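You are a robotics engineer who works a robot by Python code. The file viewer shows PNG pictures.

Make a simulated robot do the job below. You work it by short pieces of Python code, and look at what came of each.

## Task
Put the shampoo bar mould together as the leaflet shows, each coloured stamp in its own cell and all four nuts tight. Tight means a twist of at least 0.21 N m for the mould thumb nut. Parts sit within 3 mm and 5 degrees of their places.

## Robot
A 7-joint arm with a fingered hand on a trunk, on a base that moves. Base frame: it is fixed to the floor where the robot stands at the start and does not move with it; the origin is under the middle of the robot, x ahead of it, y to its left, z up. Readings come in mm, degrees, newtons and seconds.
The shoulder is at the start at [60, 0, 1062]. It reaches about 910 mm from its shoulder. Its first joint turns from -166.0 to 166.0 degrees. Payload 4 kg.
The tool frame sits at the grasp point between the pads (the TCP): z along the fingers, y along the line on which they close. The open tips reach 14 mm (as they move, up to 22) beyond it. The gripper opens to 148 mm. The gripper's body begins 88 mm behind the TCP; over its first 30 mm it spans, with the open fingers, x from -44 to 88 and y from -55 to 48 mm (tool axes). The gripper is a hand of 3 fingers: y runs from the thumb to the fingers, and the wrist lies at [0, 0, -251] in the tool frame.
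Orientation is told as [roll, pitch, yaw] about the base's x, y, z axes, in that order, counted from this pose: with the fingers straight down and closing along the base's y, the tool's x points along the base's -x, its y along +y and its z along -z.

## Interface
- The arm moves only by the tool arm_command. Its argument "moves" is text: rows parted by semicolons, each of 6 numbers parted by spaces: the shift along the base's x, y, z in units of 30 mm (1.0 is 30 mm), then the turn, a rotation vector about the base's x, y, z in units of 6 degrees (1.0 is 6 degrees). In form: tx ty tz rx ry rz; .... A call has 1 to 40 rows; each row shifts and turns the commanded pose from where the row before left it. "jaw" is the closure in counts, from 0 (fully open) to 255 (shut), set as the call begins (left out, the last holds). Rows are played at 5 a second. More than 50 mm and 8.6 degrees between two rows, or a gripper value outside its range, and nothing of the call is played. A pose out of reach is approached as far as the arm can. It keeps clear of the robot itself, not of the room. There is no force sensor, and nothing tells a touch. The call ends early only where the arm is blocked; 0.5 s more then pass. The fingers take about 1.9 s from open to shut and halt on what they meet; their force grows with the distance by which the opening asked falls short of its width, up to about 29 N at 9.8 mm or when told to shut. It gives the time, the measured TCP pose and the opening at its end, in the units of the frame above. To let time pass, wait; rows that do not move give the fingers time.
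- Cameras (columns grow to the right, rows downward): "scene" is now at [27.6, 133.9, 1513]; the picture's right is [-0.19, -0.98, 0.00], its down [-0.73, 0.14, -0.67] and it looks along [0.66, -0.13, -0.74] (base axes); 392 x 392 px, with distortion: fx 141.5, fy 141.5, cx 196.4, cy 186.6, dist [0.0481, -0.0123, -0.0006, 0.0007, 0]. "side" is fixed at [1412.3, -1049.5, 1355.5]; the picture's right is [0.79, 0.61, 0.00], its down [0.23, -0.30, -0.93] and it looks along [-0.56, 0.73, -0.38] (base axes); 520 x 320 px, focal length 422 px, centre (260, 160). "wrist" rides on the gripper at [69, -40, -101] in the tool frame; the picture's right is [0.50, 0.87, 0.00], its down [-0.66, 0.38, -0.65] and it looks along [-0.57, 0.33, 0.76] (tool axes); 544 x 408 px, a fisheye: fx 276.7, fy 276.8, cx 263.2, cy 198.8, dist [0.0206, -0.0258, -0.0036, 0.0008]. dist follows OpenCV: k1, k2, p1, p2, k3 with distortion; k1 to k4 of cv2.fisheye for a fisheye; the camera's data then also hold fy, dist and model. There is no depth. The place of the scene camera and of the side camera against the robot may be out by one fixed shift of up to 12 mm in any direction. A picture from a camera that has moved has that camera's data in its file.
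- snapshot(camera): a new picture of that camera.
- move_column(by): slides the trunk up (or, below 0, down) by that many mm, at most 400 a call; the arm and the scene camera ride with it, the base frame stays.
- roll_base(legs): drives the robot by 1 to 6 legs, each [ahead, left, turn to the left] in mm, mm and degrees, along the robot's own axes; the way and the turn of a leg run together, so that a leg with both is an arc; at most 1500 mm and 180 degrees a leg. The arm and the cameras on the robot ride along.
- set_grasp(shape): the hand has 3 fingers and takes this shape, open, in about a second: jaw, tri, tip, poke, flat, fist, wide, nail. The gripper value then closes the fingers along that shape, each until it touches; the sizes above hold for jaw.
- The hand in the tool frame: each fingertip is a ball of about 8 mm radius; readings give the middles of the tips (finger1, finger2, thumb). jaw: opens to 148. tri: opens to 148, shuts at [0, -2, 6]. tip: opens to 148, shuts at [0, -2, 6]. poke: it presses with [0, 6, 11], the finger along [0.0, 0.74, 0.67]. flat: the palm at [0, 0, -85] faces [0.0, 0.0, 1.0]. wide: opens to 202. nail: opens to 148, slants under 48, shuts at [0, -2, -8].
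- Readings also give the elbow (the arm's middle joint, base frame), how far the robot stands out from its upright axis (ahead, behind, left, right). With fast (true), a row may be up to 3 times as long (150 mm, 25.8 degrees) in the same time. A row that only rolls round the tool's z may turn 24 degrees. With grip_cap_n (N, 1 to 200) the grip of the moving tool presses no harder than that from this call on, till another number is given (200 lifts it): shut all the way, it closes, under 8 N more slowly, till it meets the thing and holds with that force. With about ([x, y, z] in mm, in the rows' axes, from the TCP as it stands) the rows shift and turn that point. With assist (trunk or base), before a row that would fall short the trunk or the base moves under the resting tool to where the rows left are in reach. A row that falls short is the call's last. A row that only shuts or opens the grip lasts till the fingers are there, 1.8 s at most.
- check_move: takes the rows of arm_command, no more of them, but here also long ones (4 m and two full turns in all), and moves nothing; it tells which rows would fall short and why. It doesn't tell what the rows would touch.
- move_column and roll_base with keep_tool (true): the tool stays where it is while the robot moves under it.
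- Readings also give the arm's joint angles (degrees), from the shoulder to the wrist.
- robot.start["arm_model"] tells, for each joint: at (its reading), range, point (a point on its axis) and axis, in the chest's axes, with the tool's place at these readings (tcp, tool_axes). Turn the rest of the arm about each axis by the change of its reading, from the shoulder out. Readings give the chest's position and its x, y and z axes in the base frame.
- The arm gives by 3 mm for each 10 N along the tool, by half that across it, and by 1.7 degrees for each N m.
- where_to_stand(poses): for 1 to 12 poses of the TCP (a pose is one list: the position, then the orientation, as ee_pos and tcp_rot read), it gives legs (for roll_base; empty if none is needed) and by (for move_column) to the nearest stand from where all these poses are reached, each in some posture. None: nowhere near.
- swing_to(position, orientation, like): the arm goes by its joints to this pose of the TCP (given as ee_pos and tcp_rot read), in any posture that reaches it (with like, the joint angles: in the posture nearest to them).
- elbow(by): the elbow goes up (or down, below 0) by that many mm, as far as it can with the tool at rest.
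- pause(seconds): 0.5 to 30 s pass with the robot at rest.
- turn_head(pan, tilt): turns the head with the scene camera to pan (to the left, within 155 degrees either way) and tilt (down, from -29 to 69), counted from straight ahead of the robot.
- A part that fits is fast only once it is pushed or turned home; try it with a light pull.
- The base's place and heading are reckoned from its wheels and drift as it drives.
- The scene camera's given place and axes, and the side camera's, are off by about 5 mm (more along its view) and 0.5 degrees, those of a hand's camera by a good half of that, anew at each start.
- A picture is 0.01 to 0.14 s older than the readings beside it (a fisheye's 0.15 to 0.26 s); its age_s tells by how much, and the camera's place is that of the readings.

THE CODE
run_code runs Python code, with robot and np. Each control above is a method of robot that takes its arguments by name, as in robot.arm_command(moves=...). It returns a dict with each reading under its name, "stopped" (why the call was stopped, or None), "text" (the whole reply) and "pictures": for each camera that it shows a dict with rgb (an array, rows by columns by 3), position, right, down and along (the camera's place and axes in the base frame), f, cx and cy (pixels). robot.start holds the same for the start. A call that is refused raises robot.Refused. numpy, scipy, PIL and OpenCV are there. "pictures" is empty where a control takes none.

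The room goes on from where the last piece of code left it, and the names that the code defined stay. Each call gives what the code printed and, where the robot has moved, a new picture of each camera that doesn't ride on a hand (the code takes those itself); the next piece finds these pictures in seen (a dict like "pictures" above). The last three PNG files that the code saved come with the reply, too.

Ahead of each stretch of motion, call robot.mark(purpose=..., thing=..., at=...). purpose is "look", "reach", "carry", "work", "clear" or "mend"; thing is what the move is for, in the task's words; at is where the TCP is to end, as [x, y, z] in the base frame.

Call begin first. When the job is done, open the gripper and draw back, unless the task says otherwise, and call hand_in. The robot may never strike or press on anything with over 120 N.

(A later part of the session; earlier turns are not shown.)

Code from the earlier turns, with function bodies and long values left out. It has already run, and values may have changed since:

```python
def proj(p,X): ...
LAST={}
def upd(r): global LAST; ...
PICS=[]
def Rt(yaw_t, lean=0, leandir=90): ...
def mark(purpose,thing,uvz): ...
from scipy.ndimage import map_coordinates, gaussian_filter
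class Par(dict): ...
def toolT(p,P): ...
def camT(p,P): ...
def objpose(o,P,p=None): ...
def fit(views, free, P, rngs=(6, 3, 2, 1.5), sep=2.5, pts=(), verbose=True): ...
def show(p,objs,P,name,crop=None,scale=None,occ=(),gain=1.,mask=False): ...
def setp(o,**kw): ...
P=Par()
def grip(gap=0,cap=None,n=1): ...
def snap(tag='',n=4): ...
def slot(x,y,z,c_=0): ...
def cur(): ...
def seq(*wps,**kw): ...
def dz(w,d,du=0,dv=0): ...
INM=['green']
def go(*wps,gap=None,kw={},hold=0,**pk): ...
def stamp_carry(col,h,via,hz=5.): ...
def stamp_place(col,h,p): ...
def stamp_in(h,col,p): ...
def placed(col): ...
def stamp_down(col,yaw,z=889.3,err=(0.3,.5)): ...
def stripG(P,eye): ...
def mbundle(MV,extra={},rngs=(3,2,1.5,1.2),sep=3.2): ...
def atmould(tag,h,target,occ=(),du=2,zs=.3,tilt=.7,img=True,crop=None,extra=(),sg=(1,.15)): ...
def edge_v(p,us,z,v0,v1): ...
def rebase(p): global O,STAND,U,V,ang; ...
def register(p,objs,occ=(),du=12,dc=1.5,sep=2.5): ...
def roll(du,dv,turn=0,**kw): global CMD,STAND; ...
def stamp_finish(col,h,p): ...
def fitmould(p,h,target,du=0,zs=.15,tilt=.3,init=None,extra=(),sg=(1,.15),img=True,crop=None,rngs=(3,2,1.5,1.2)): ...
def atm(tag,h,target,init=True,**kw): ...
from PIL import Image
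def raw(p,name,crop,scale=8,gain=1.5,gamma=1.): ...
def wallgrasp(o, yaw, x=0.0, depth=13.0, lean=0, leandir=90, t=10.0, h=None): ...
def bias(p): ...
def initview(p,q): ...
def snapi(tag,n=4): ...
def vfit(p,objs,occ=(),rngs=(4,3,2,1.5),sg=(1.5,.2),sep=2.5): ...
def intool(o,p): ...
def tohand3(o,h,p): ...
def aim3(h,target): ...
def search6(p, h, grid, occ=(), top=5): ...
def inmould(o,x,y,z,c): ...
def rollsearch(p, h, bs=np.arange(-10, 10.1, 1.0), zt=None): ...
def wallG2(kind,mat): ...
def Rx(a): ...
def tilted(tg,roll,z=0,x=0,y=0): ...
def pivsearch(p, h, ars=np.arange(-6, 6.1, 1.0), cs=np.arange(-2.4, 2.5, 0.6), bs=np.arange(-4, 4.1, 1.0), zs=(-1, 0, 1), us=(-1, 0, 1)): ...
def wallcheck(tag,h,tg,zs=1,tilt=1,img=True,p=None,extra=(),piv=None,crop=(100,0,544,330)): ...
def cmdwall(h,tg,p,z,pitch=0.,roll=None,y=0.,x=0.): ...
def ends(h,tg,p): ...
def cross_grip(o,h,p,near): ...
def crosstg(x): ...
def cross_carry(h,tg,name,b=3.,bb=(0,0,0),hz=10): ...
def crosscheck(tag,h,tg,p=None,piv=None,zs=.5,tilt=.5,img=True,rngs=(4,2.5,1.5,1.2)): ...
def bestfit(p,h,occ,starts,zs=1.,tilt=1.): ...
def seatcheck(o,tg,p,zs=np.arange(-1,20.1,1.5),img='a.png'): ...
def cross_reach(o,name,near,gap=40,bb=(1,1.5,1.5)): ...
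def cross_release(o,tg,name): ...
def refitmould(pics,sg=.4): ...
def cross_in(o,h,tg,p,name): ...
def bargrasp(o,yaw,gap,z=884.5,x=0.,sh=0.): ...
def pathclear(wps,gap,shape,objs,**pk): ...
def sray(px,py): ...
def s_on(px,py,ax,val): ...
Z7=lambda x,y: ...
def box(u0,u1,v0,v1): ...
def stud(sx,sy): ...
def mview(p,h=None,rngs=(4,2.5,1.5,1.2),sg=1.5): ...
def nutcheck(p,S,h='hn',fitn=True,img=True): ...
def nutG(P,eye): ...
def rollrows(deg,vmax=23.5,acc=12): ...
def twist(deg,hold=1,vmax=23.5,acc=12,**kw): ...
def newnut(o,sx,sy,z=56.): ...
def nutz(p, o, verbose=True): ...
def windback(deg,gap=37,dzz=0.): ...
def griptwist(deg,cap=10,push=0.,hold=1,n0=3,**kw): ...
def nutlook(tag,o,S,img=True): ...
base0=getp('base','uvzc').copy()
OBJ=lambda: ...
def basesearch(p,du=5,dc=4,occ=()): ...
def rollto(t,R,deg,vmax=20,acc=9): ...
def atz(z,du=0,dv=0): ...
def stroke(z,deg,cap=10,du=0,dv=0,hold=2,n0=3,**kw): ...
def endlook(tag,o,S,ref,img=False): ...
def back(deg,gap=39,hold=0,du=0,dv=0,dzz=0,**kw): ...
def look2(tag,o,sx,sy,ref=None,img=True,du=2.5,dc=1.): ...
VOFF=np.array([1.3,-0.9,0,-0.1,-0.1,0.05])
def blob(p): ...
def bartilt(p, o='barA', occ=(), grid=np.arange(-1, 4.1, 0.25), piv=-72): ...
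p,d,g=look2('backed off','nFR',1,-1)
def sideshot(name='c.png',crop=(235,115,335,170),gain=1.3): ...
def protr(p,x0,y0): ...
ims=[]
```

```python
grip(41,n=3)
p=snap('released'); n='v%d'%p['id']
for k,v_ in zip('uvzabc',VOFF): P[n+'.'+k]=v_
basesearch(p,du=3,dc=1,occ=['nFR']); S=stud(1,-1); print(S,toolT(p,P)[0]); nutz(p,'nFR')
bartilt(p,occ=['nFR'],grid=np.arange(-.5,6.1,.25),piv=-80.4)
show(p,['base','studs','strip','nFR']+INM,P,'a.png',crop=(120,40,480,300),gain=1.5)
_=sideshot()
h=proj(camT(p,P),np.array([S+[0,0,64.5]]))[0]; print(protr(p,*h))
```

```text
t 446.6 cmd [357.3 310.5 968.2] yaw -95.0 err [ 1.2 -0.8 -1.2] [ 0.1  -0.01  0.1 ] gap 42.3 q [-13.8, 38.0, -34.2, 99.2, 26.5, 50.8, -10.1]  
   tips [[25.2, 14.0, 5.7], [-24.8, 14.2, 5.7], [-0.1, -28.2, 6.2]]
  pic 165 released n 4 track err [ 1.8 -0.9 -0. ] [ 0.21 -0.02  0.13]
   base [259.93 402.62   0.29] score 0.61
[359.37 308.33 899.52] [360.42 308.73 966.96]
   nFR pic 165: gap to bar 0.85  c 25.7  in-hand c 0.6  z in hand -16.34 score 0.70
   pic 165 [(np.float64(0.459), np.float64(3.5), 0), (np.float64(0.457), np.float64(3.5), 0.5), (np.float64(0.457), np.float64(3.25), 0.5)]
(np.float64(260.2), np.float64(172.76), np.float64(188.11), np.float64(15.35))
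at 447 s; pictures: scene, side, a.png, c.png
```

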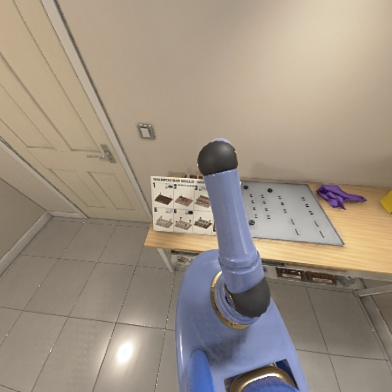

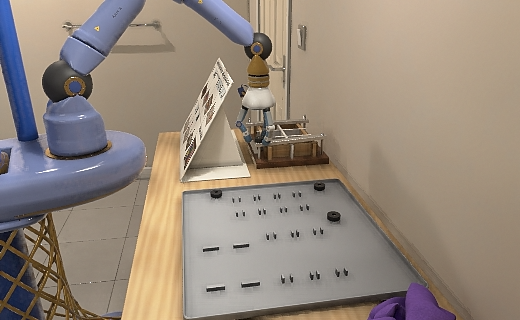

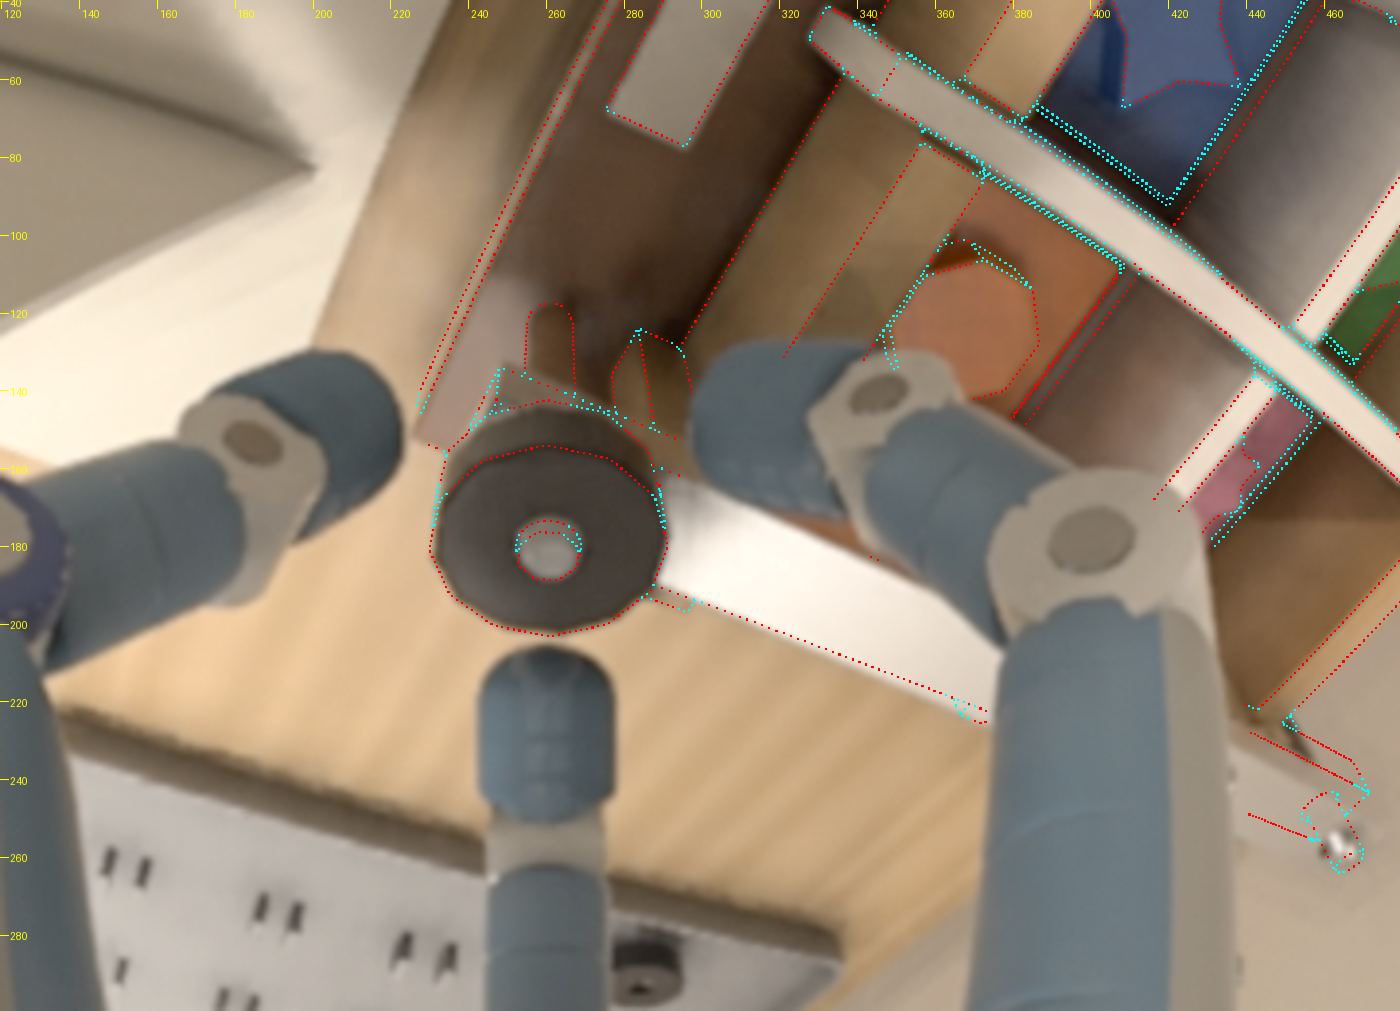

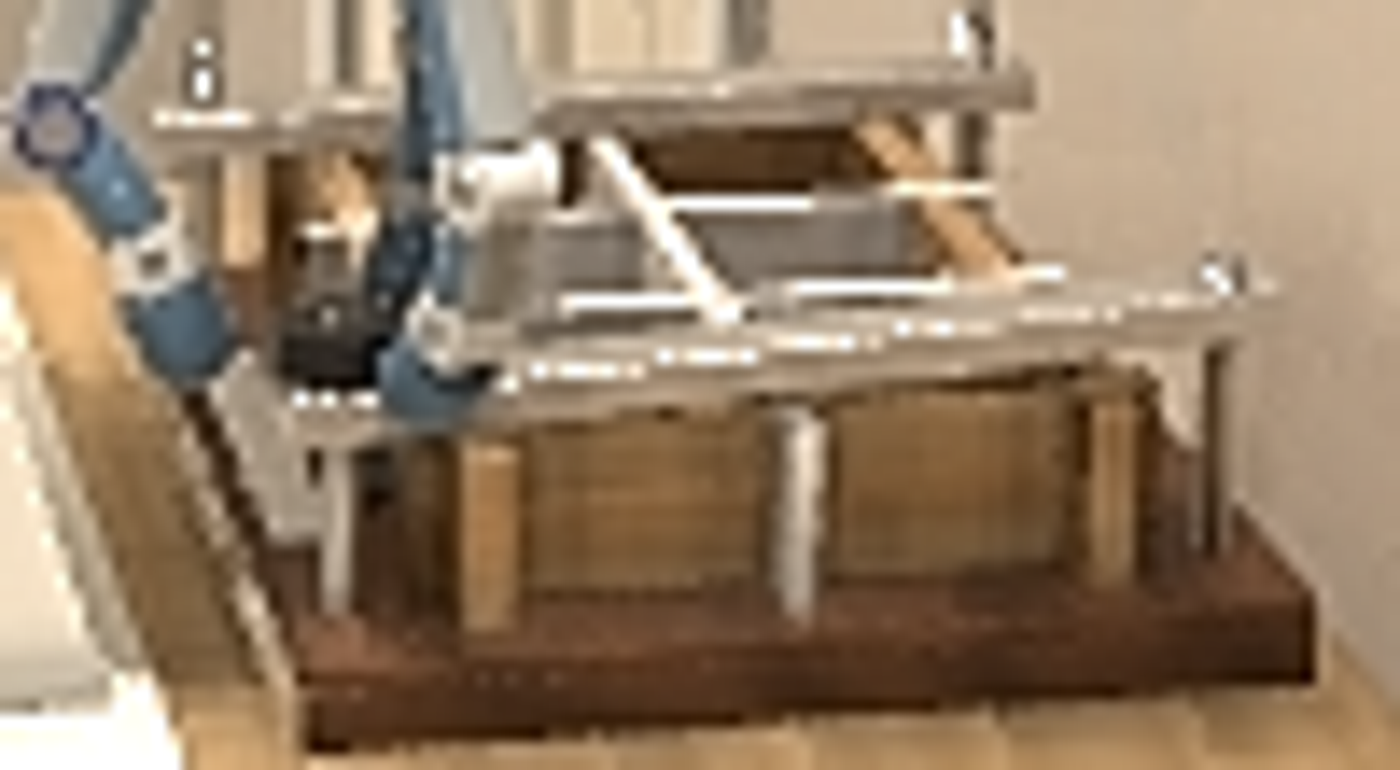

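```python
setp('base',u=259.8,v=402.75,c=.3)
B_=slot(P['mb.sx'],15,0)[0]
wp=(B_[0]-1.6,B_[1]+1.0,976.,Rt(-150))
wps=[dz(cur(),20),(358.5,345,991,-112),(wp[0],wp[1]-12,986,-148),wp]
setp('barA',a=3.5,z=45.3)
pathclear(wps,41,'jaw',['barA','nFR'],vmax=30,wmax=8)
mark('mend','clamp bar (right)',(wp[0],wp[1],964))
go(*wps,vmax=30,wmax=8,vend=6)
seq(dz(wp,-3.5),dz(wp,-7),dz(wp,-10),dz(wp,-12),dz(wp,-12),dz(wp,-12))
setp('barA',a=0,z=40.4)
p=snap('bar pressed'); n='v%d'%p['id']
for k,v_ in zip('uvzabc',VOFF): P[n+'.'+k]=v_
mview(p,'nFR'); print(toolT(p,P)[0],bias(p),LAST['fingertips'])
bartilt(p,occ=['nFR'],grid=np.arange(-.5,4.1,.25),piv=-80.4)
show(p,['base','studs','strip','nFR']+INM,P,'a.png',gain=1.4)
_=sideshot()
```

```text
10 rows; path clear [(4.1, 'barA', 'f0.2', [357.0, 419.0, 976.0]), (5.4, 'nFR', 'f2.2', [357.0, 311.0, 976.0]), (24.1, 'rib', 'f2.0', [357.0, 311.0, 976.0]), (38.6, 'leaf', 'cam', [357.0, 311.0, 976.0]), (42.6, 'leaftop', 'cam', [357.0, 315.0, 989.0])]
t 449.4 cmd [357.1 419.3 976. ] yaw -150.0 err [-0.6 -1.3 -2.3] [ 0.24 -0.21 -0.2 ] gap 42.3 q [-9.7, 56.9, -43.3, 66.6, 37.5, 69.6, 44.7]  
t 451.0 cmd [357.1 419.3 964. ] yaw -150.0 err [-0.3  0.9  9. ] [ 1.44 -0.09 -0.11] gap 43.3 q [-9.9, 56.9, -43.0, 67.6, 37.9, 67.8, 44.3]  
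  pic 166 bar pressed n 5 track err [0.5 0.  8. ] [ 1.36 -0.16 -0.15]
med res ['166:0.20(845)']
 v166: u=1.75(0.05) v=0.62(0.05) z=-0.93(0.09) a=-0.15(0.05) b=-0.03(0.05) c=0.06(0.02)
[359.37 419.92 971.05] [2.28 0.65 7.05] [[23.8, 12.8, 4.6], [-24.8, 14.2, 5.7], [-0.1, -28.2, 6.2]]
   pic 166 [(np.float64(0.573), np.float64(3.5), 0), (np.float64(0.567), np.float64(3.0), 0.5), (np.float64(0.565), np.float64(3.25), 0)]
at 451 s; pictures: scene, side, a.png, c.png
```

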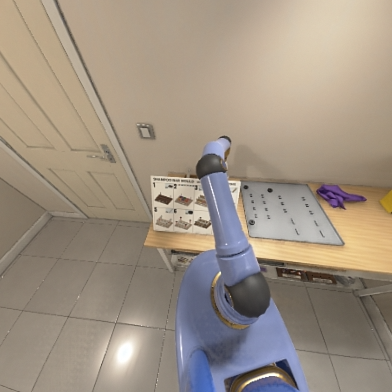

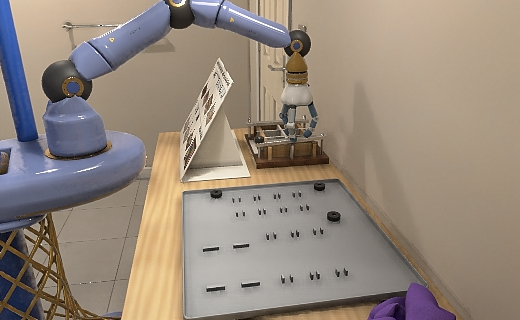

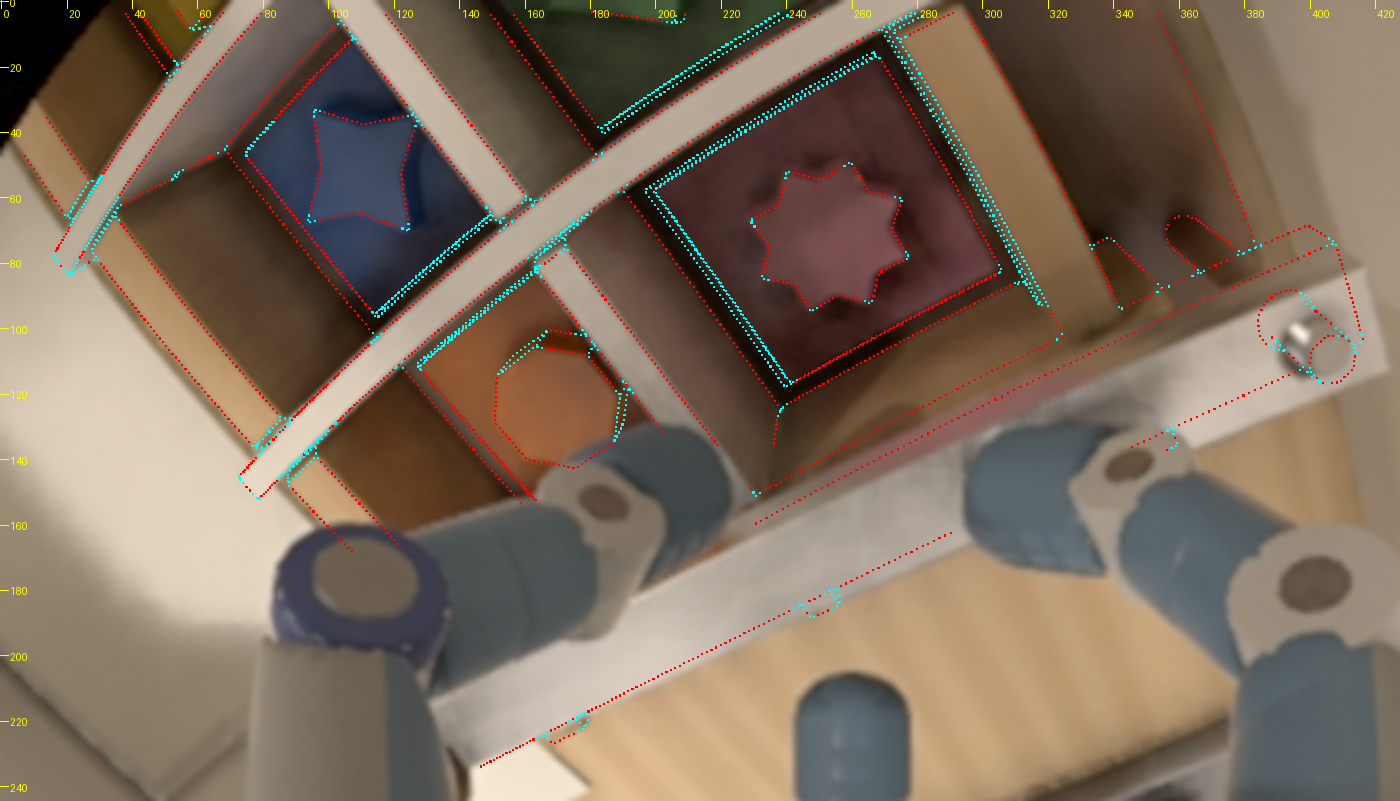

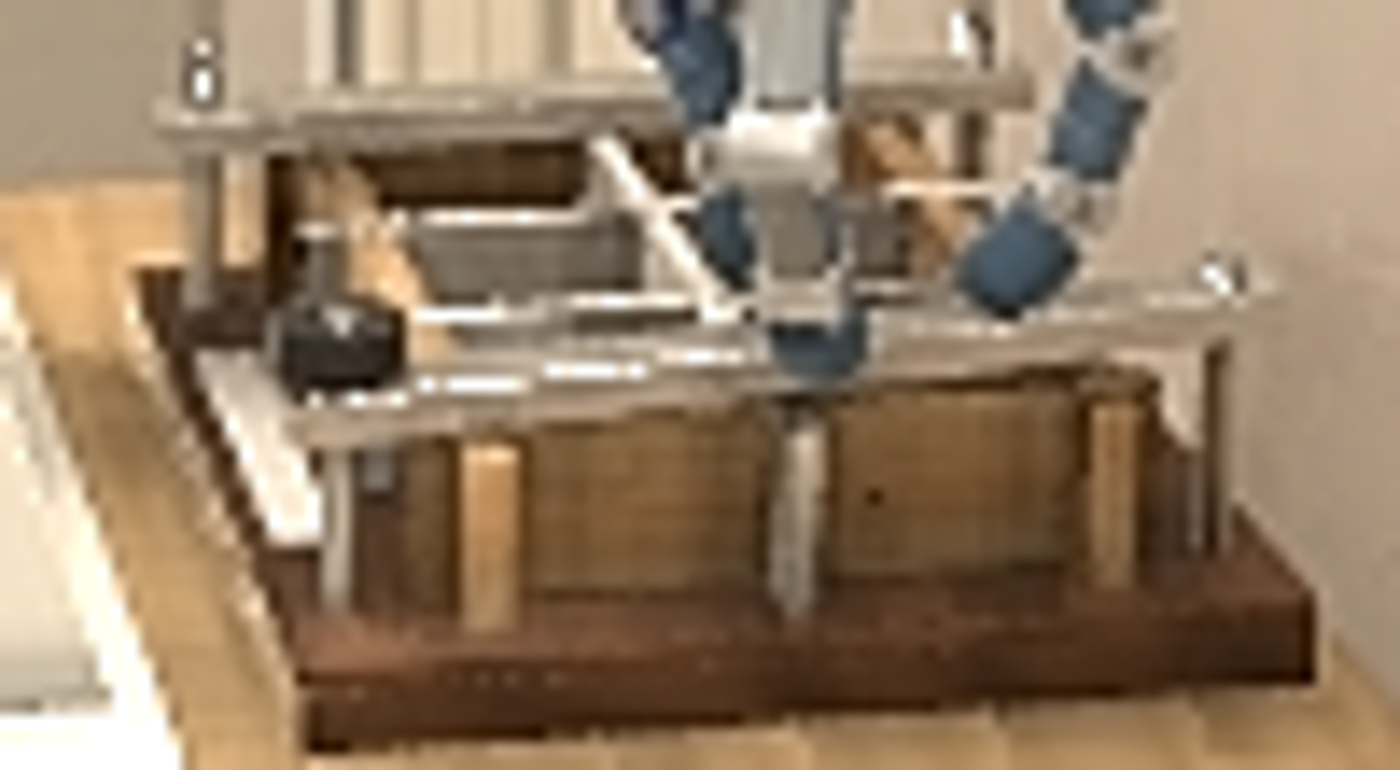

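```python
setp('barA',a=3.4,z=45.3,u=99.2,v=0,c=90.05,b=0)
fit([(p,['barA'],['nFR','studs'])],{'barA.u':1,'barA.v':1.5,'barA.z':1,'barA.a':.5,'barA.b':1,'barA.c':.3},P,rngs=(3,2,1.5,1.2))
to,Ro=objpose('barA',P,p)
for s_ in (-1,1): print(s_,'hole bottom centre - stud',(to+Ro@[s_*P['bar.hs']/2,0,0]-stud(1,s_)).round(2),'top',(to+Ro@[s_*P['bar.hs']/2,0,9.84]-stud(1,s_)).round(2))
show(p,['base','studs','barA','c1','lB'],P,'a.png',crop=(335,50,435,140),gain=1.4)
raw(p,'b.png',(335,50,435,140),12,1.4,1)
# earlier pictures of bare studs
for q in PICS[100:123]: print(q['id'] if 'id' in q else None,q.get('tag'),end='; ')
```

```text
med res ['166:0.16(239)']
 barA: u=99.18(0.26) v=0.20(0.17) z=44.46(0.41) a=3.18(0.26) b=1.83(0.36) c=89.94(0.17)
-1 hole bottom centre - stud [ 0.02  0.63 39.23] top [ 0.34  0.09 49.05]
1 hole bottom centre - stud [ 0.39 -0.24 49.7 ] top [ 0.71 -0.78 59.52]
100 c3 released; 101 c2 hover; 102 c2 down; 103 c2 gripped; 104 cross wall (white, right) hover; 105 c2 hover 2; 106 c2 in; 107 c2 released; 108 c1 hover; 109 c1 down; 110 c1 gripped; 111 cross wall (wood, right end) hover; 112 c1 hover 2; 113 c1 in; 114 c1 released; 115 barB hover; 116 barB down; 117 barB gripped; 118 barB lifted; 119 barB set down; 120 barB gripped 2; 121 barB gripped 3; 122 barB lifted 2;
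at 451 s; pictures: a.png, b.png
```

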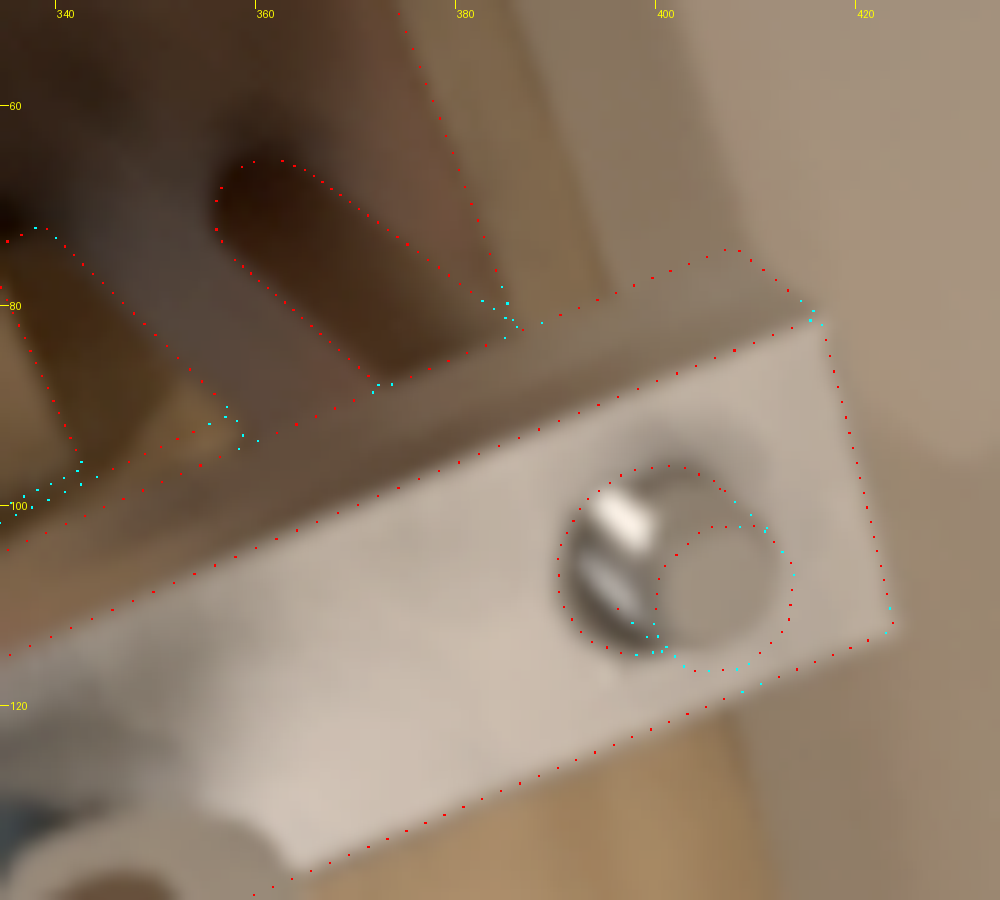

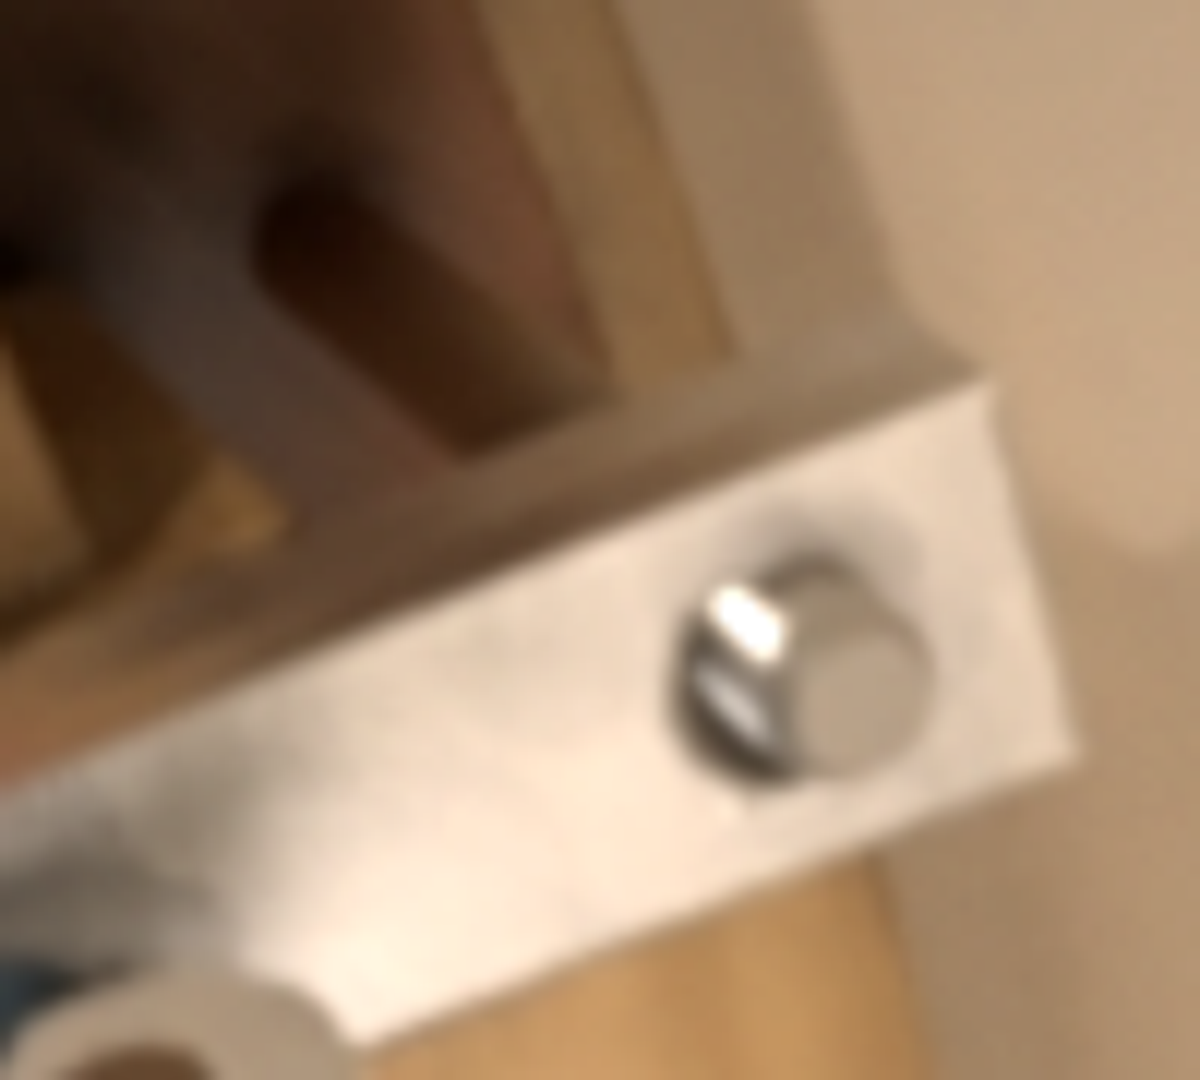

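```python
Q=Par(P); Q['base.u'],Q['base.v'],Q['base.c']=base0[0],base0[1],base0[3]
cands=[]
for q in PICS[20:123]:
    if 'id' not in q or 'v%d.u'%q['id'] not in P and False: continue
    try: cam=camT(q,Q)
    except Exception as e: continue
    t,R=objpose('base',Q)
    for sx in (-1,1):
        for sy in (-1,1):
            X=np.array([t+R@[sx*99,sy*94.8,z] for z in (30,66)]); uv=proj(cam,X)
            if (uv[:,0]>40).all() and (uv[:,0]<500).all() and (uv[:,1]>15).all() and (uv[:,1]<300).all(): cands.append((np.linalg.norm(uv[0]-uv[1]),q['id'],sx,sy,uv.mean(0)))
cands.sort(key=lambda x:-x[0]); ims=[]
for L,i,sx,sy,c in cands[:12]:
    x,y=int(c[0]),int(max(c[1],35)); a=np.clip(PICS[i]['rgb'][y-35:y+35,x-35:x+35].astype(float)/255*1.7,0,1)**.85
    ims.append(np.array(Image.fromarray((a*255).astype(np.uint8)).resize((385,385),Image.BICUBIC))); print(round(L),i,sx,sy,c.round())
Image.fromarray(np.vstack([np.hstack(ims[k:k+4]) for k in (0,4,8)])).save('a.png')
```

```text
92 24 1 -1 [ 72. 150.]
92 40 -1 -1 [ 95. 111.]
88 23 1 -1 [ 75. 139.]
80 39 -1 -1 [106. 101.]
79 22 1 -1 [ 92. 138.]
79 38 -1 -1 [102. 101.]
68 45 -1 1 [415. 263.]
65 50 1 1 [411. 259.]
64 54 1 1 [408. 261.]
62 85 -1 1 [465.  61.]
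60 84 -1 1 [461.  58.]
58 83 -1 1 [457.  56.]
at 451 s; pictures: a.png
```

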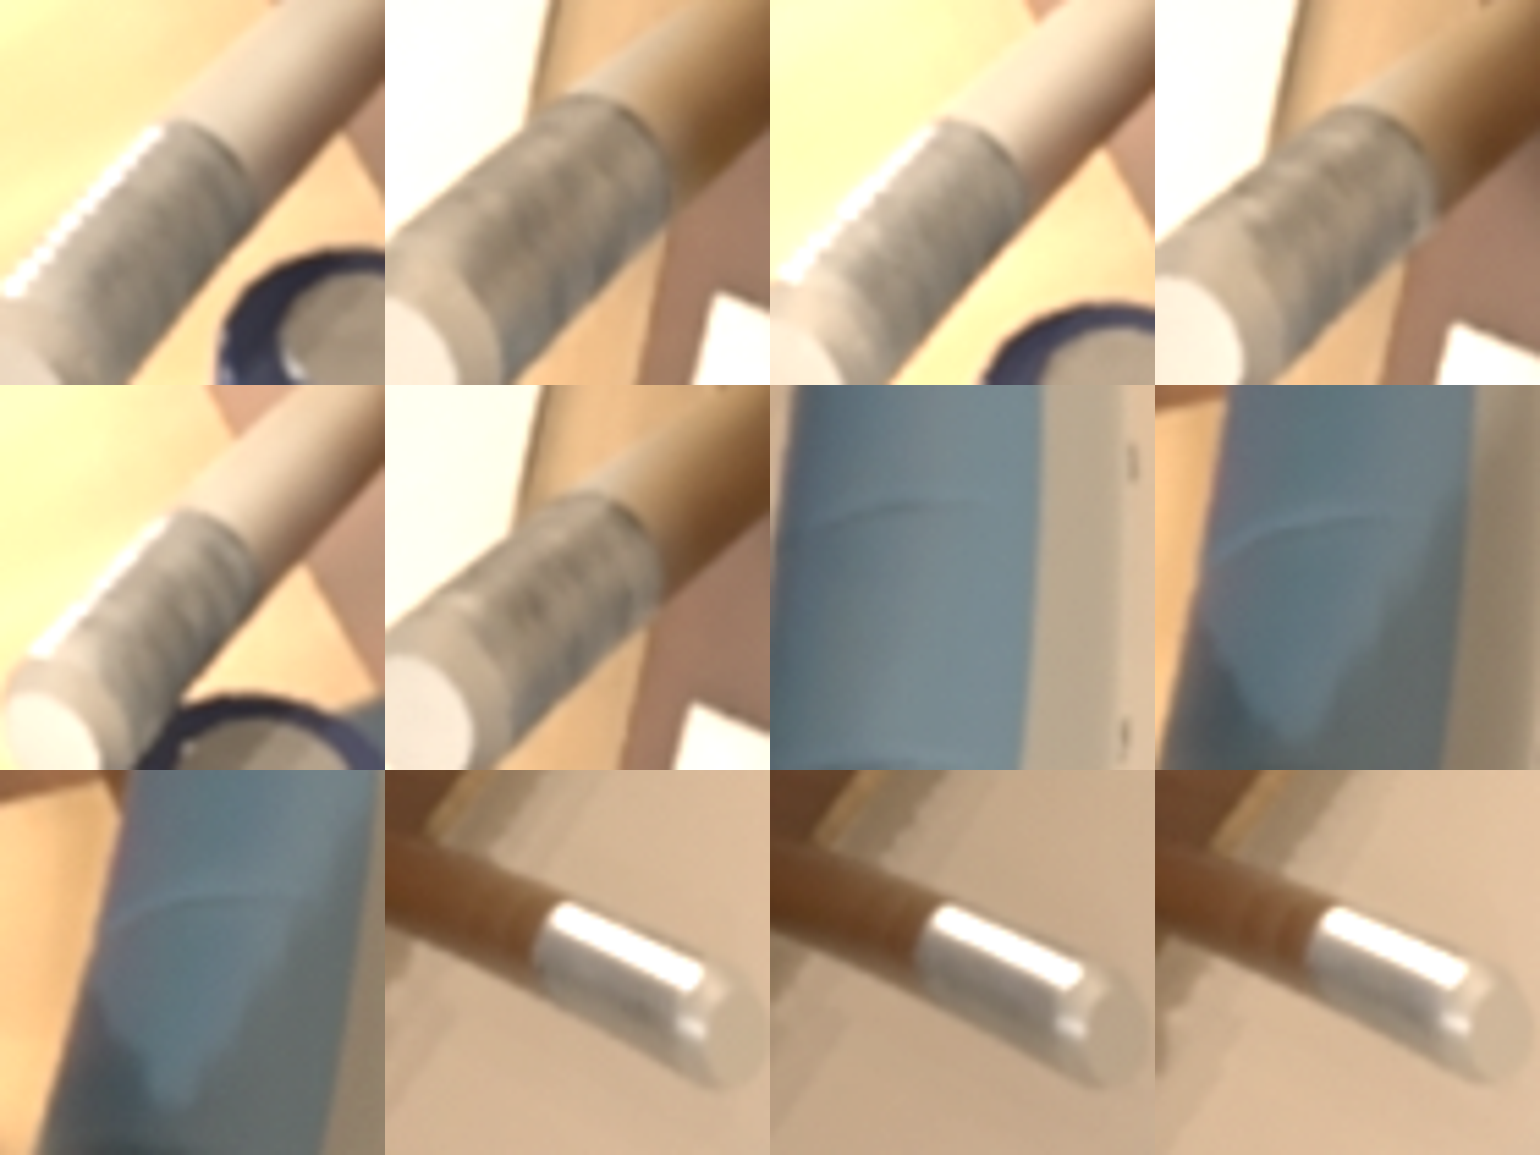

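```python
w0=cur()
seq(dz(w0,2.5),dz(w0,4.5),dz(w0,4.5,-1.2,1.5),dz(w0,4.5,-2.4,3.0),dz(w0,4.5,-2.4,3.0),dz(w0,4.5,-2.4,3.0),dz(w0,4.5,-2.4,3.0))
p=snapi('bar dragged'); mview(p,'nFR'); print(toolT(p,P)[0],bias(p),LAST['fingertips'])
def barfit(p,o='barA',occ=('nFR','studs'),sx=1):
    r_=bartilt(p,o,occ=list(occ),grid=np.arange(-.5,4.1,.25),piv=-80.4)
    setp(o,a=r_[1],b=0,z=40.4+80.4*np.tan(np.radians(abs(r_[1]))),u=sx*P['mb.sx']+r_[2])
    fit([(p,[o],list(occ))],{o+'.u':1,o+'.v':1.5,o+'.z':.7,o+'.a':.5,o+'.b':.5,o+'.c':.3},P,rngs=(2,1.5,1.2))
    to,Ro=objpose(o,P,p)
    for s_ in (-1,1): print('  ',s_,'hole bottom centre - stud',(to+Ro@[s_*P['bar.hs']/2,0,0]-stud(sx,s_)).round(2))
barfit(p)
show(p,['base','studs','strip','nFR']+INM,P,'a.png',crop=(200,20,460,220),gain=1.4); raw(p,'b.png',(335,50,435,140),12,1.4,1)
_=sideshot()
```

```text
t 453.0 cmd [354.7 422.3 968.5] yaw -150.0 err [ 0.2 -0.8  1. ] [ 0.37 -0.25 -0.1 ] gap 43.0 q [-9.5, 57.6, -42.9, 66.0, 37.7, 69.2, 45.0]  
  pic 167 bar dragged n 5 track err [ 0.8 -0.8  1.1] [ 0.4  -0.24 -0.16]
med res ['167:0.29(605)']
 v167: u=2.37(0.05) v=-1.26(0.08) z=1.34(0.12) a=0.17(0.08) b=-0.24(0.06) c=-0.11(0.03)
[357.83 420.23 970.89] [ 3.14 -2.04  2.39] [[30.1, 17.0, 7.7], [-24.8, 14.2, 5.7], [-0.1, -28.2, 6.2]]
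   pic 167 [(np.float64(0.577), np.float64(3.5), -1), (np.float64(0.569), np.float64(3.25), -1), (np.float64(0.569), np.float64(3.0), -0.5)]
med res ['167:0.21(227)']
 barA: u=98.69(0.26) v=0.46(0.18) z=43.67(0.40) a=3.17(0.27) b=0.75(0.32) c=89.63(0.17)
   -1 hole bottom centre - stud [-0.93  0.89 38.45]
   1 hole bottom centre - stud [ 0.37  0.02 48.88]
at 453 s; pictures: scene, side, a.png, b.png, c.png
```

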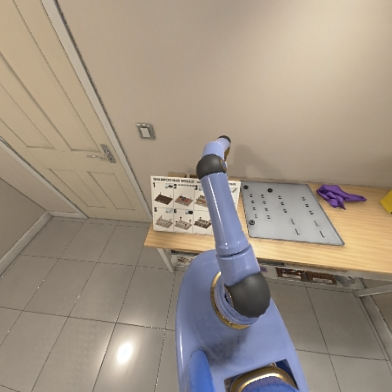

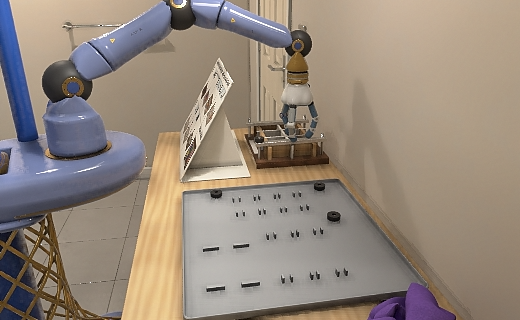

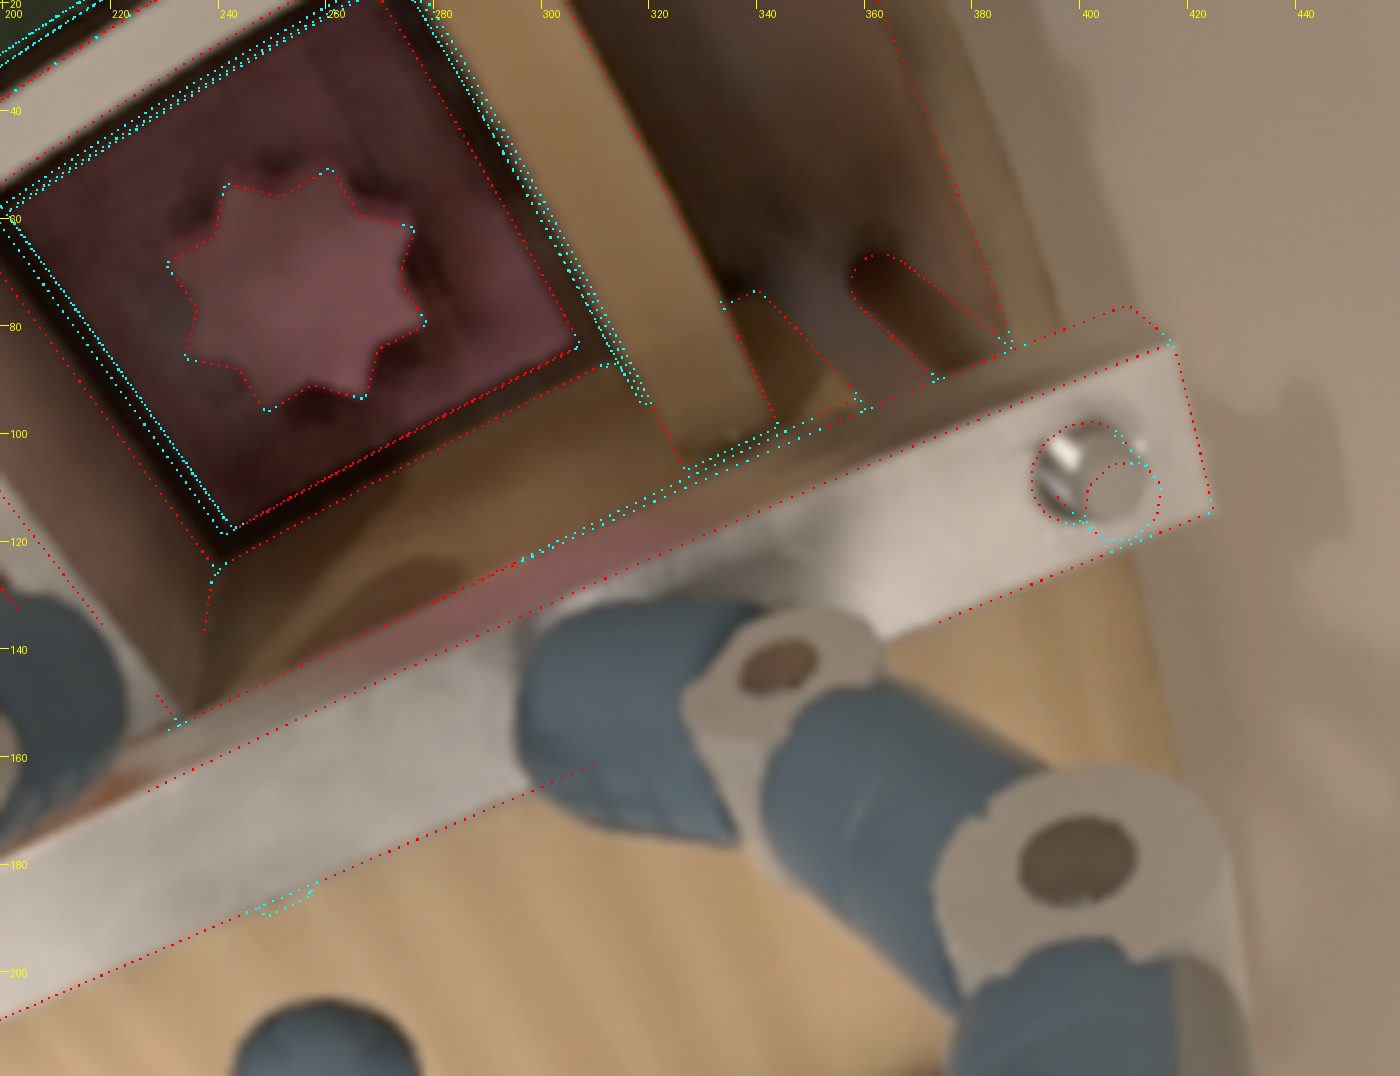

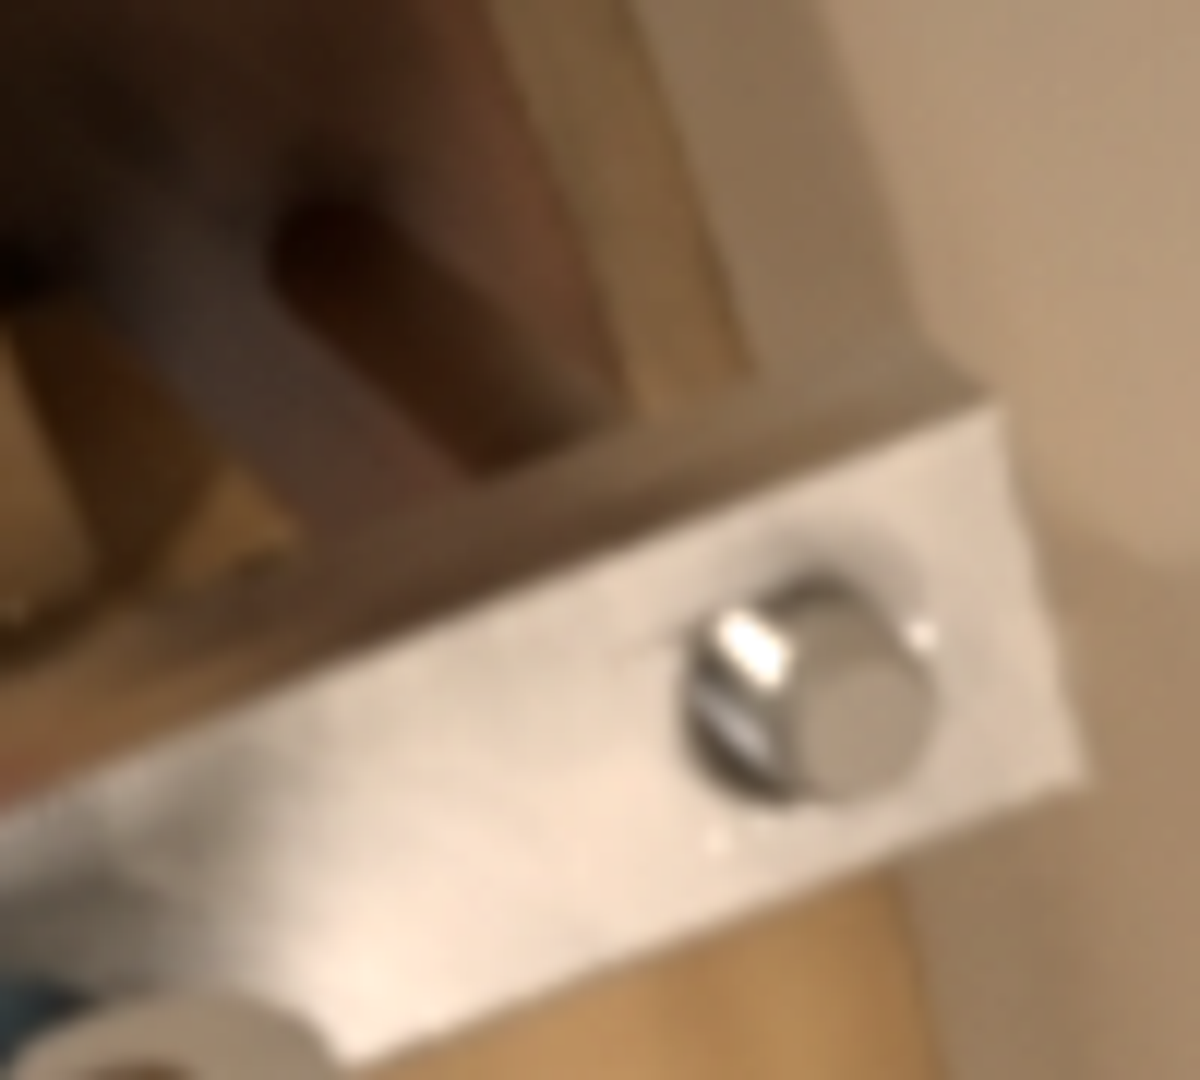

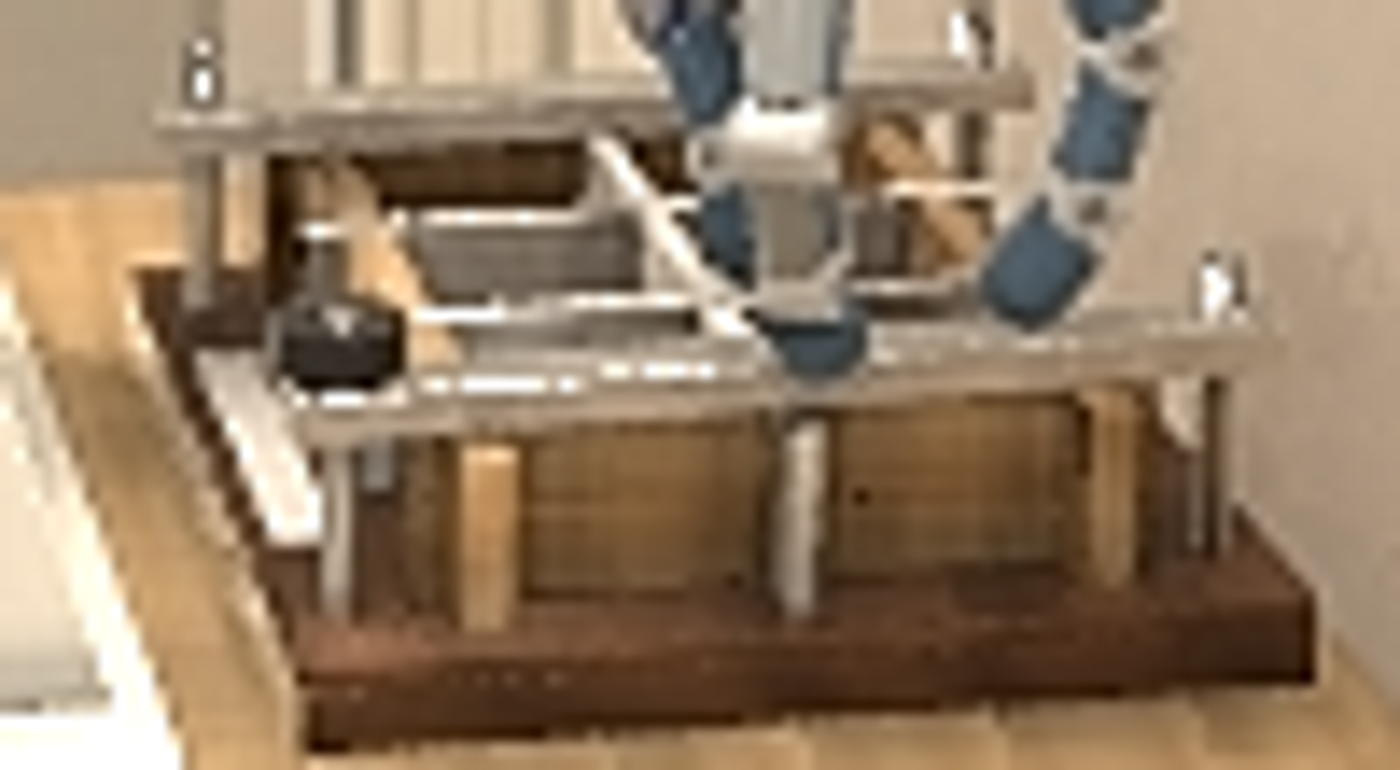

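```python
r=upd(robot.pause(seconds=0.5))
p=snapi('bar dropped'); setp('barA',a=0,z=40.4,c=90,b=0,u=99,v=0)
basesearch(p,du=3,dc=1,occ=['nFR']); print(toolT(p,P)[0],bias(p),LAST['fingertips'])
barfit(p)
show(p,['base','studs','strip','nFR']+INM,P,'a.png',crop=(0,0,460,300),gain=1.4)
_=sideshot()
```

```text
pic 168 bar dropped n 5 track err [ 0.7 -1.1  1.2] [ 0.37 -0.22 -0.13]
   base [260.28 401.85   0.13] score 0.61
[357.79 419.94 969.25] [ 3.1  -2.32  0.75] [[24.9, 14.2, 6.1], [-24.8, 14.2, 5.7], [-0.1, -28.2, 6.2]]
   pic 168 [(np.float64(0.588), np.float64(0.5), -0.5), (np.float64(0.583), np.float64(0.75), -1), (np.float64(0.579), np.float64(1.0), -1)]
med res ['168:0.14(227)']
 barA: u=98.63(0.24) v=0.96(0.21) z=40.87(0.40) a=0.22(0.29) b=0.82(0.30) c=90.11(0.17)
   -1 hole bottom centre - stud [-0.17  1.25 40.5 ]
   1 hole bottom centre - stud [-0.52  0.67 41.24]
at 454 s; pictures: scene, side, a.png, c.png
```

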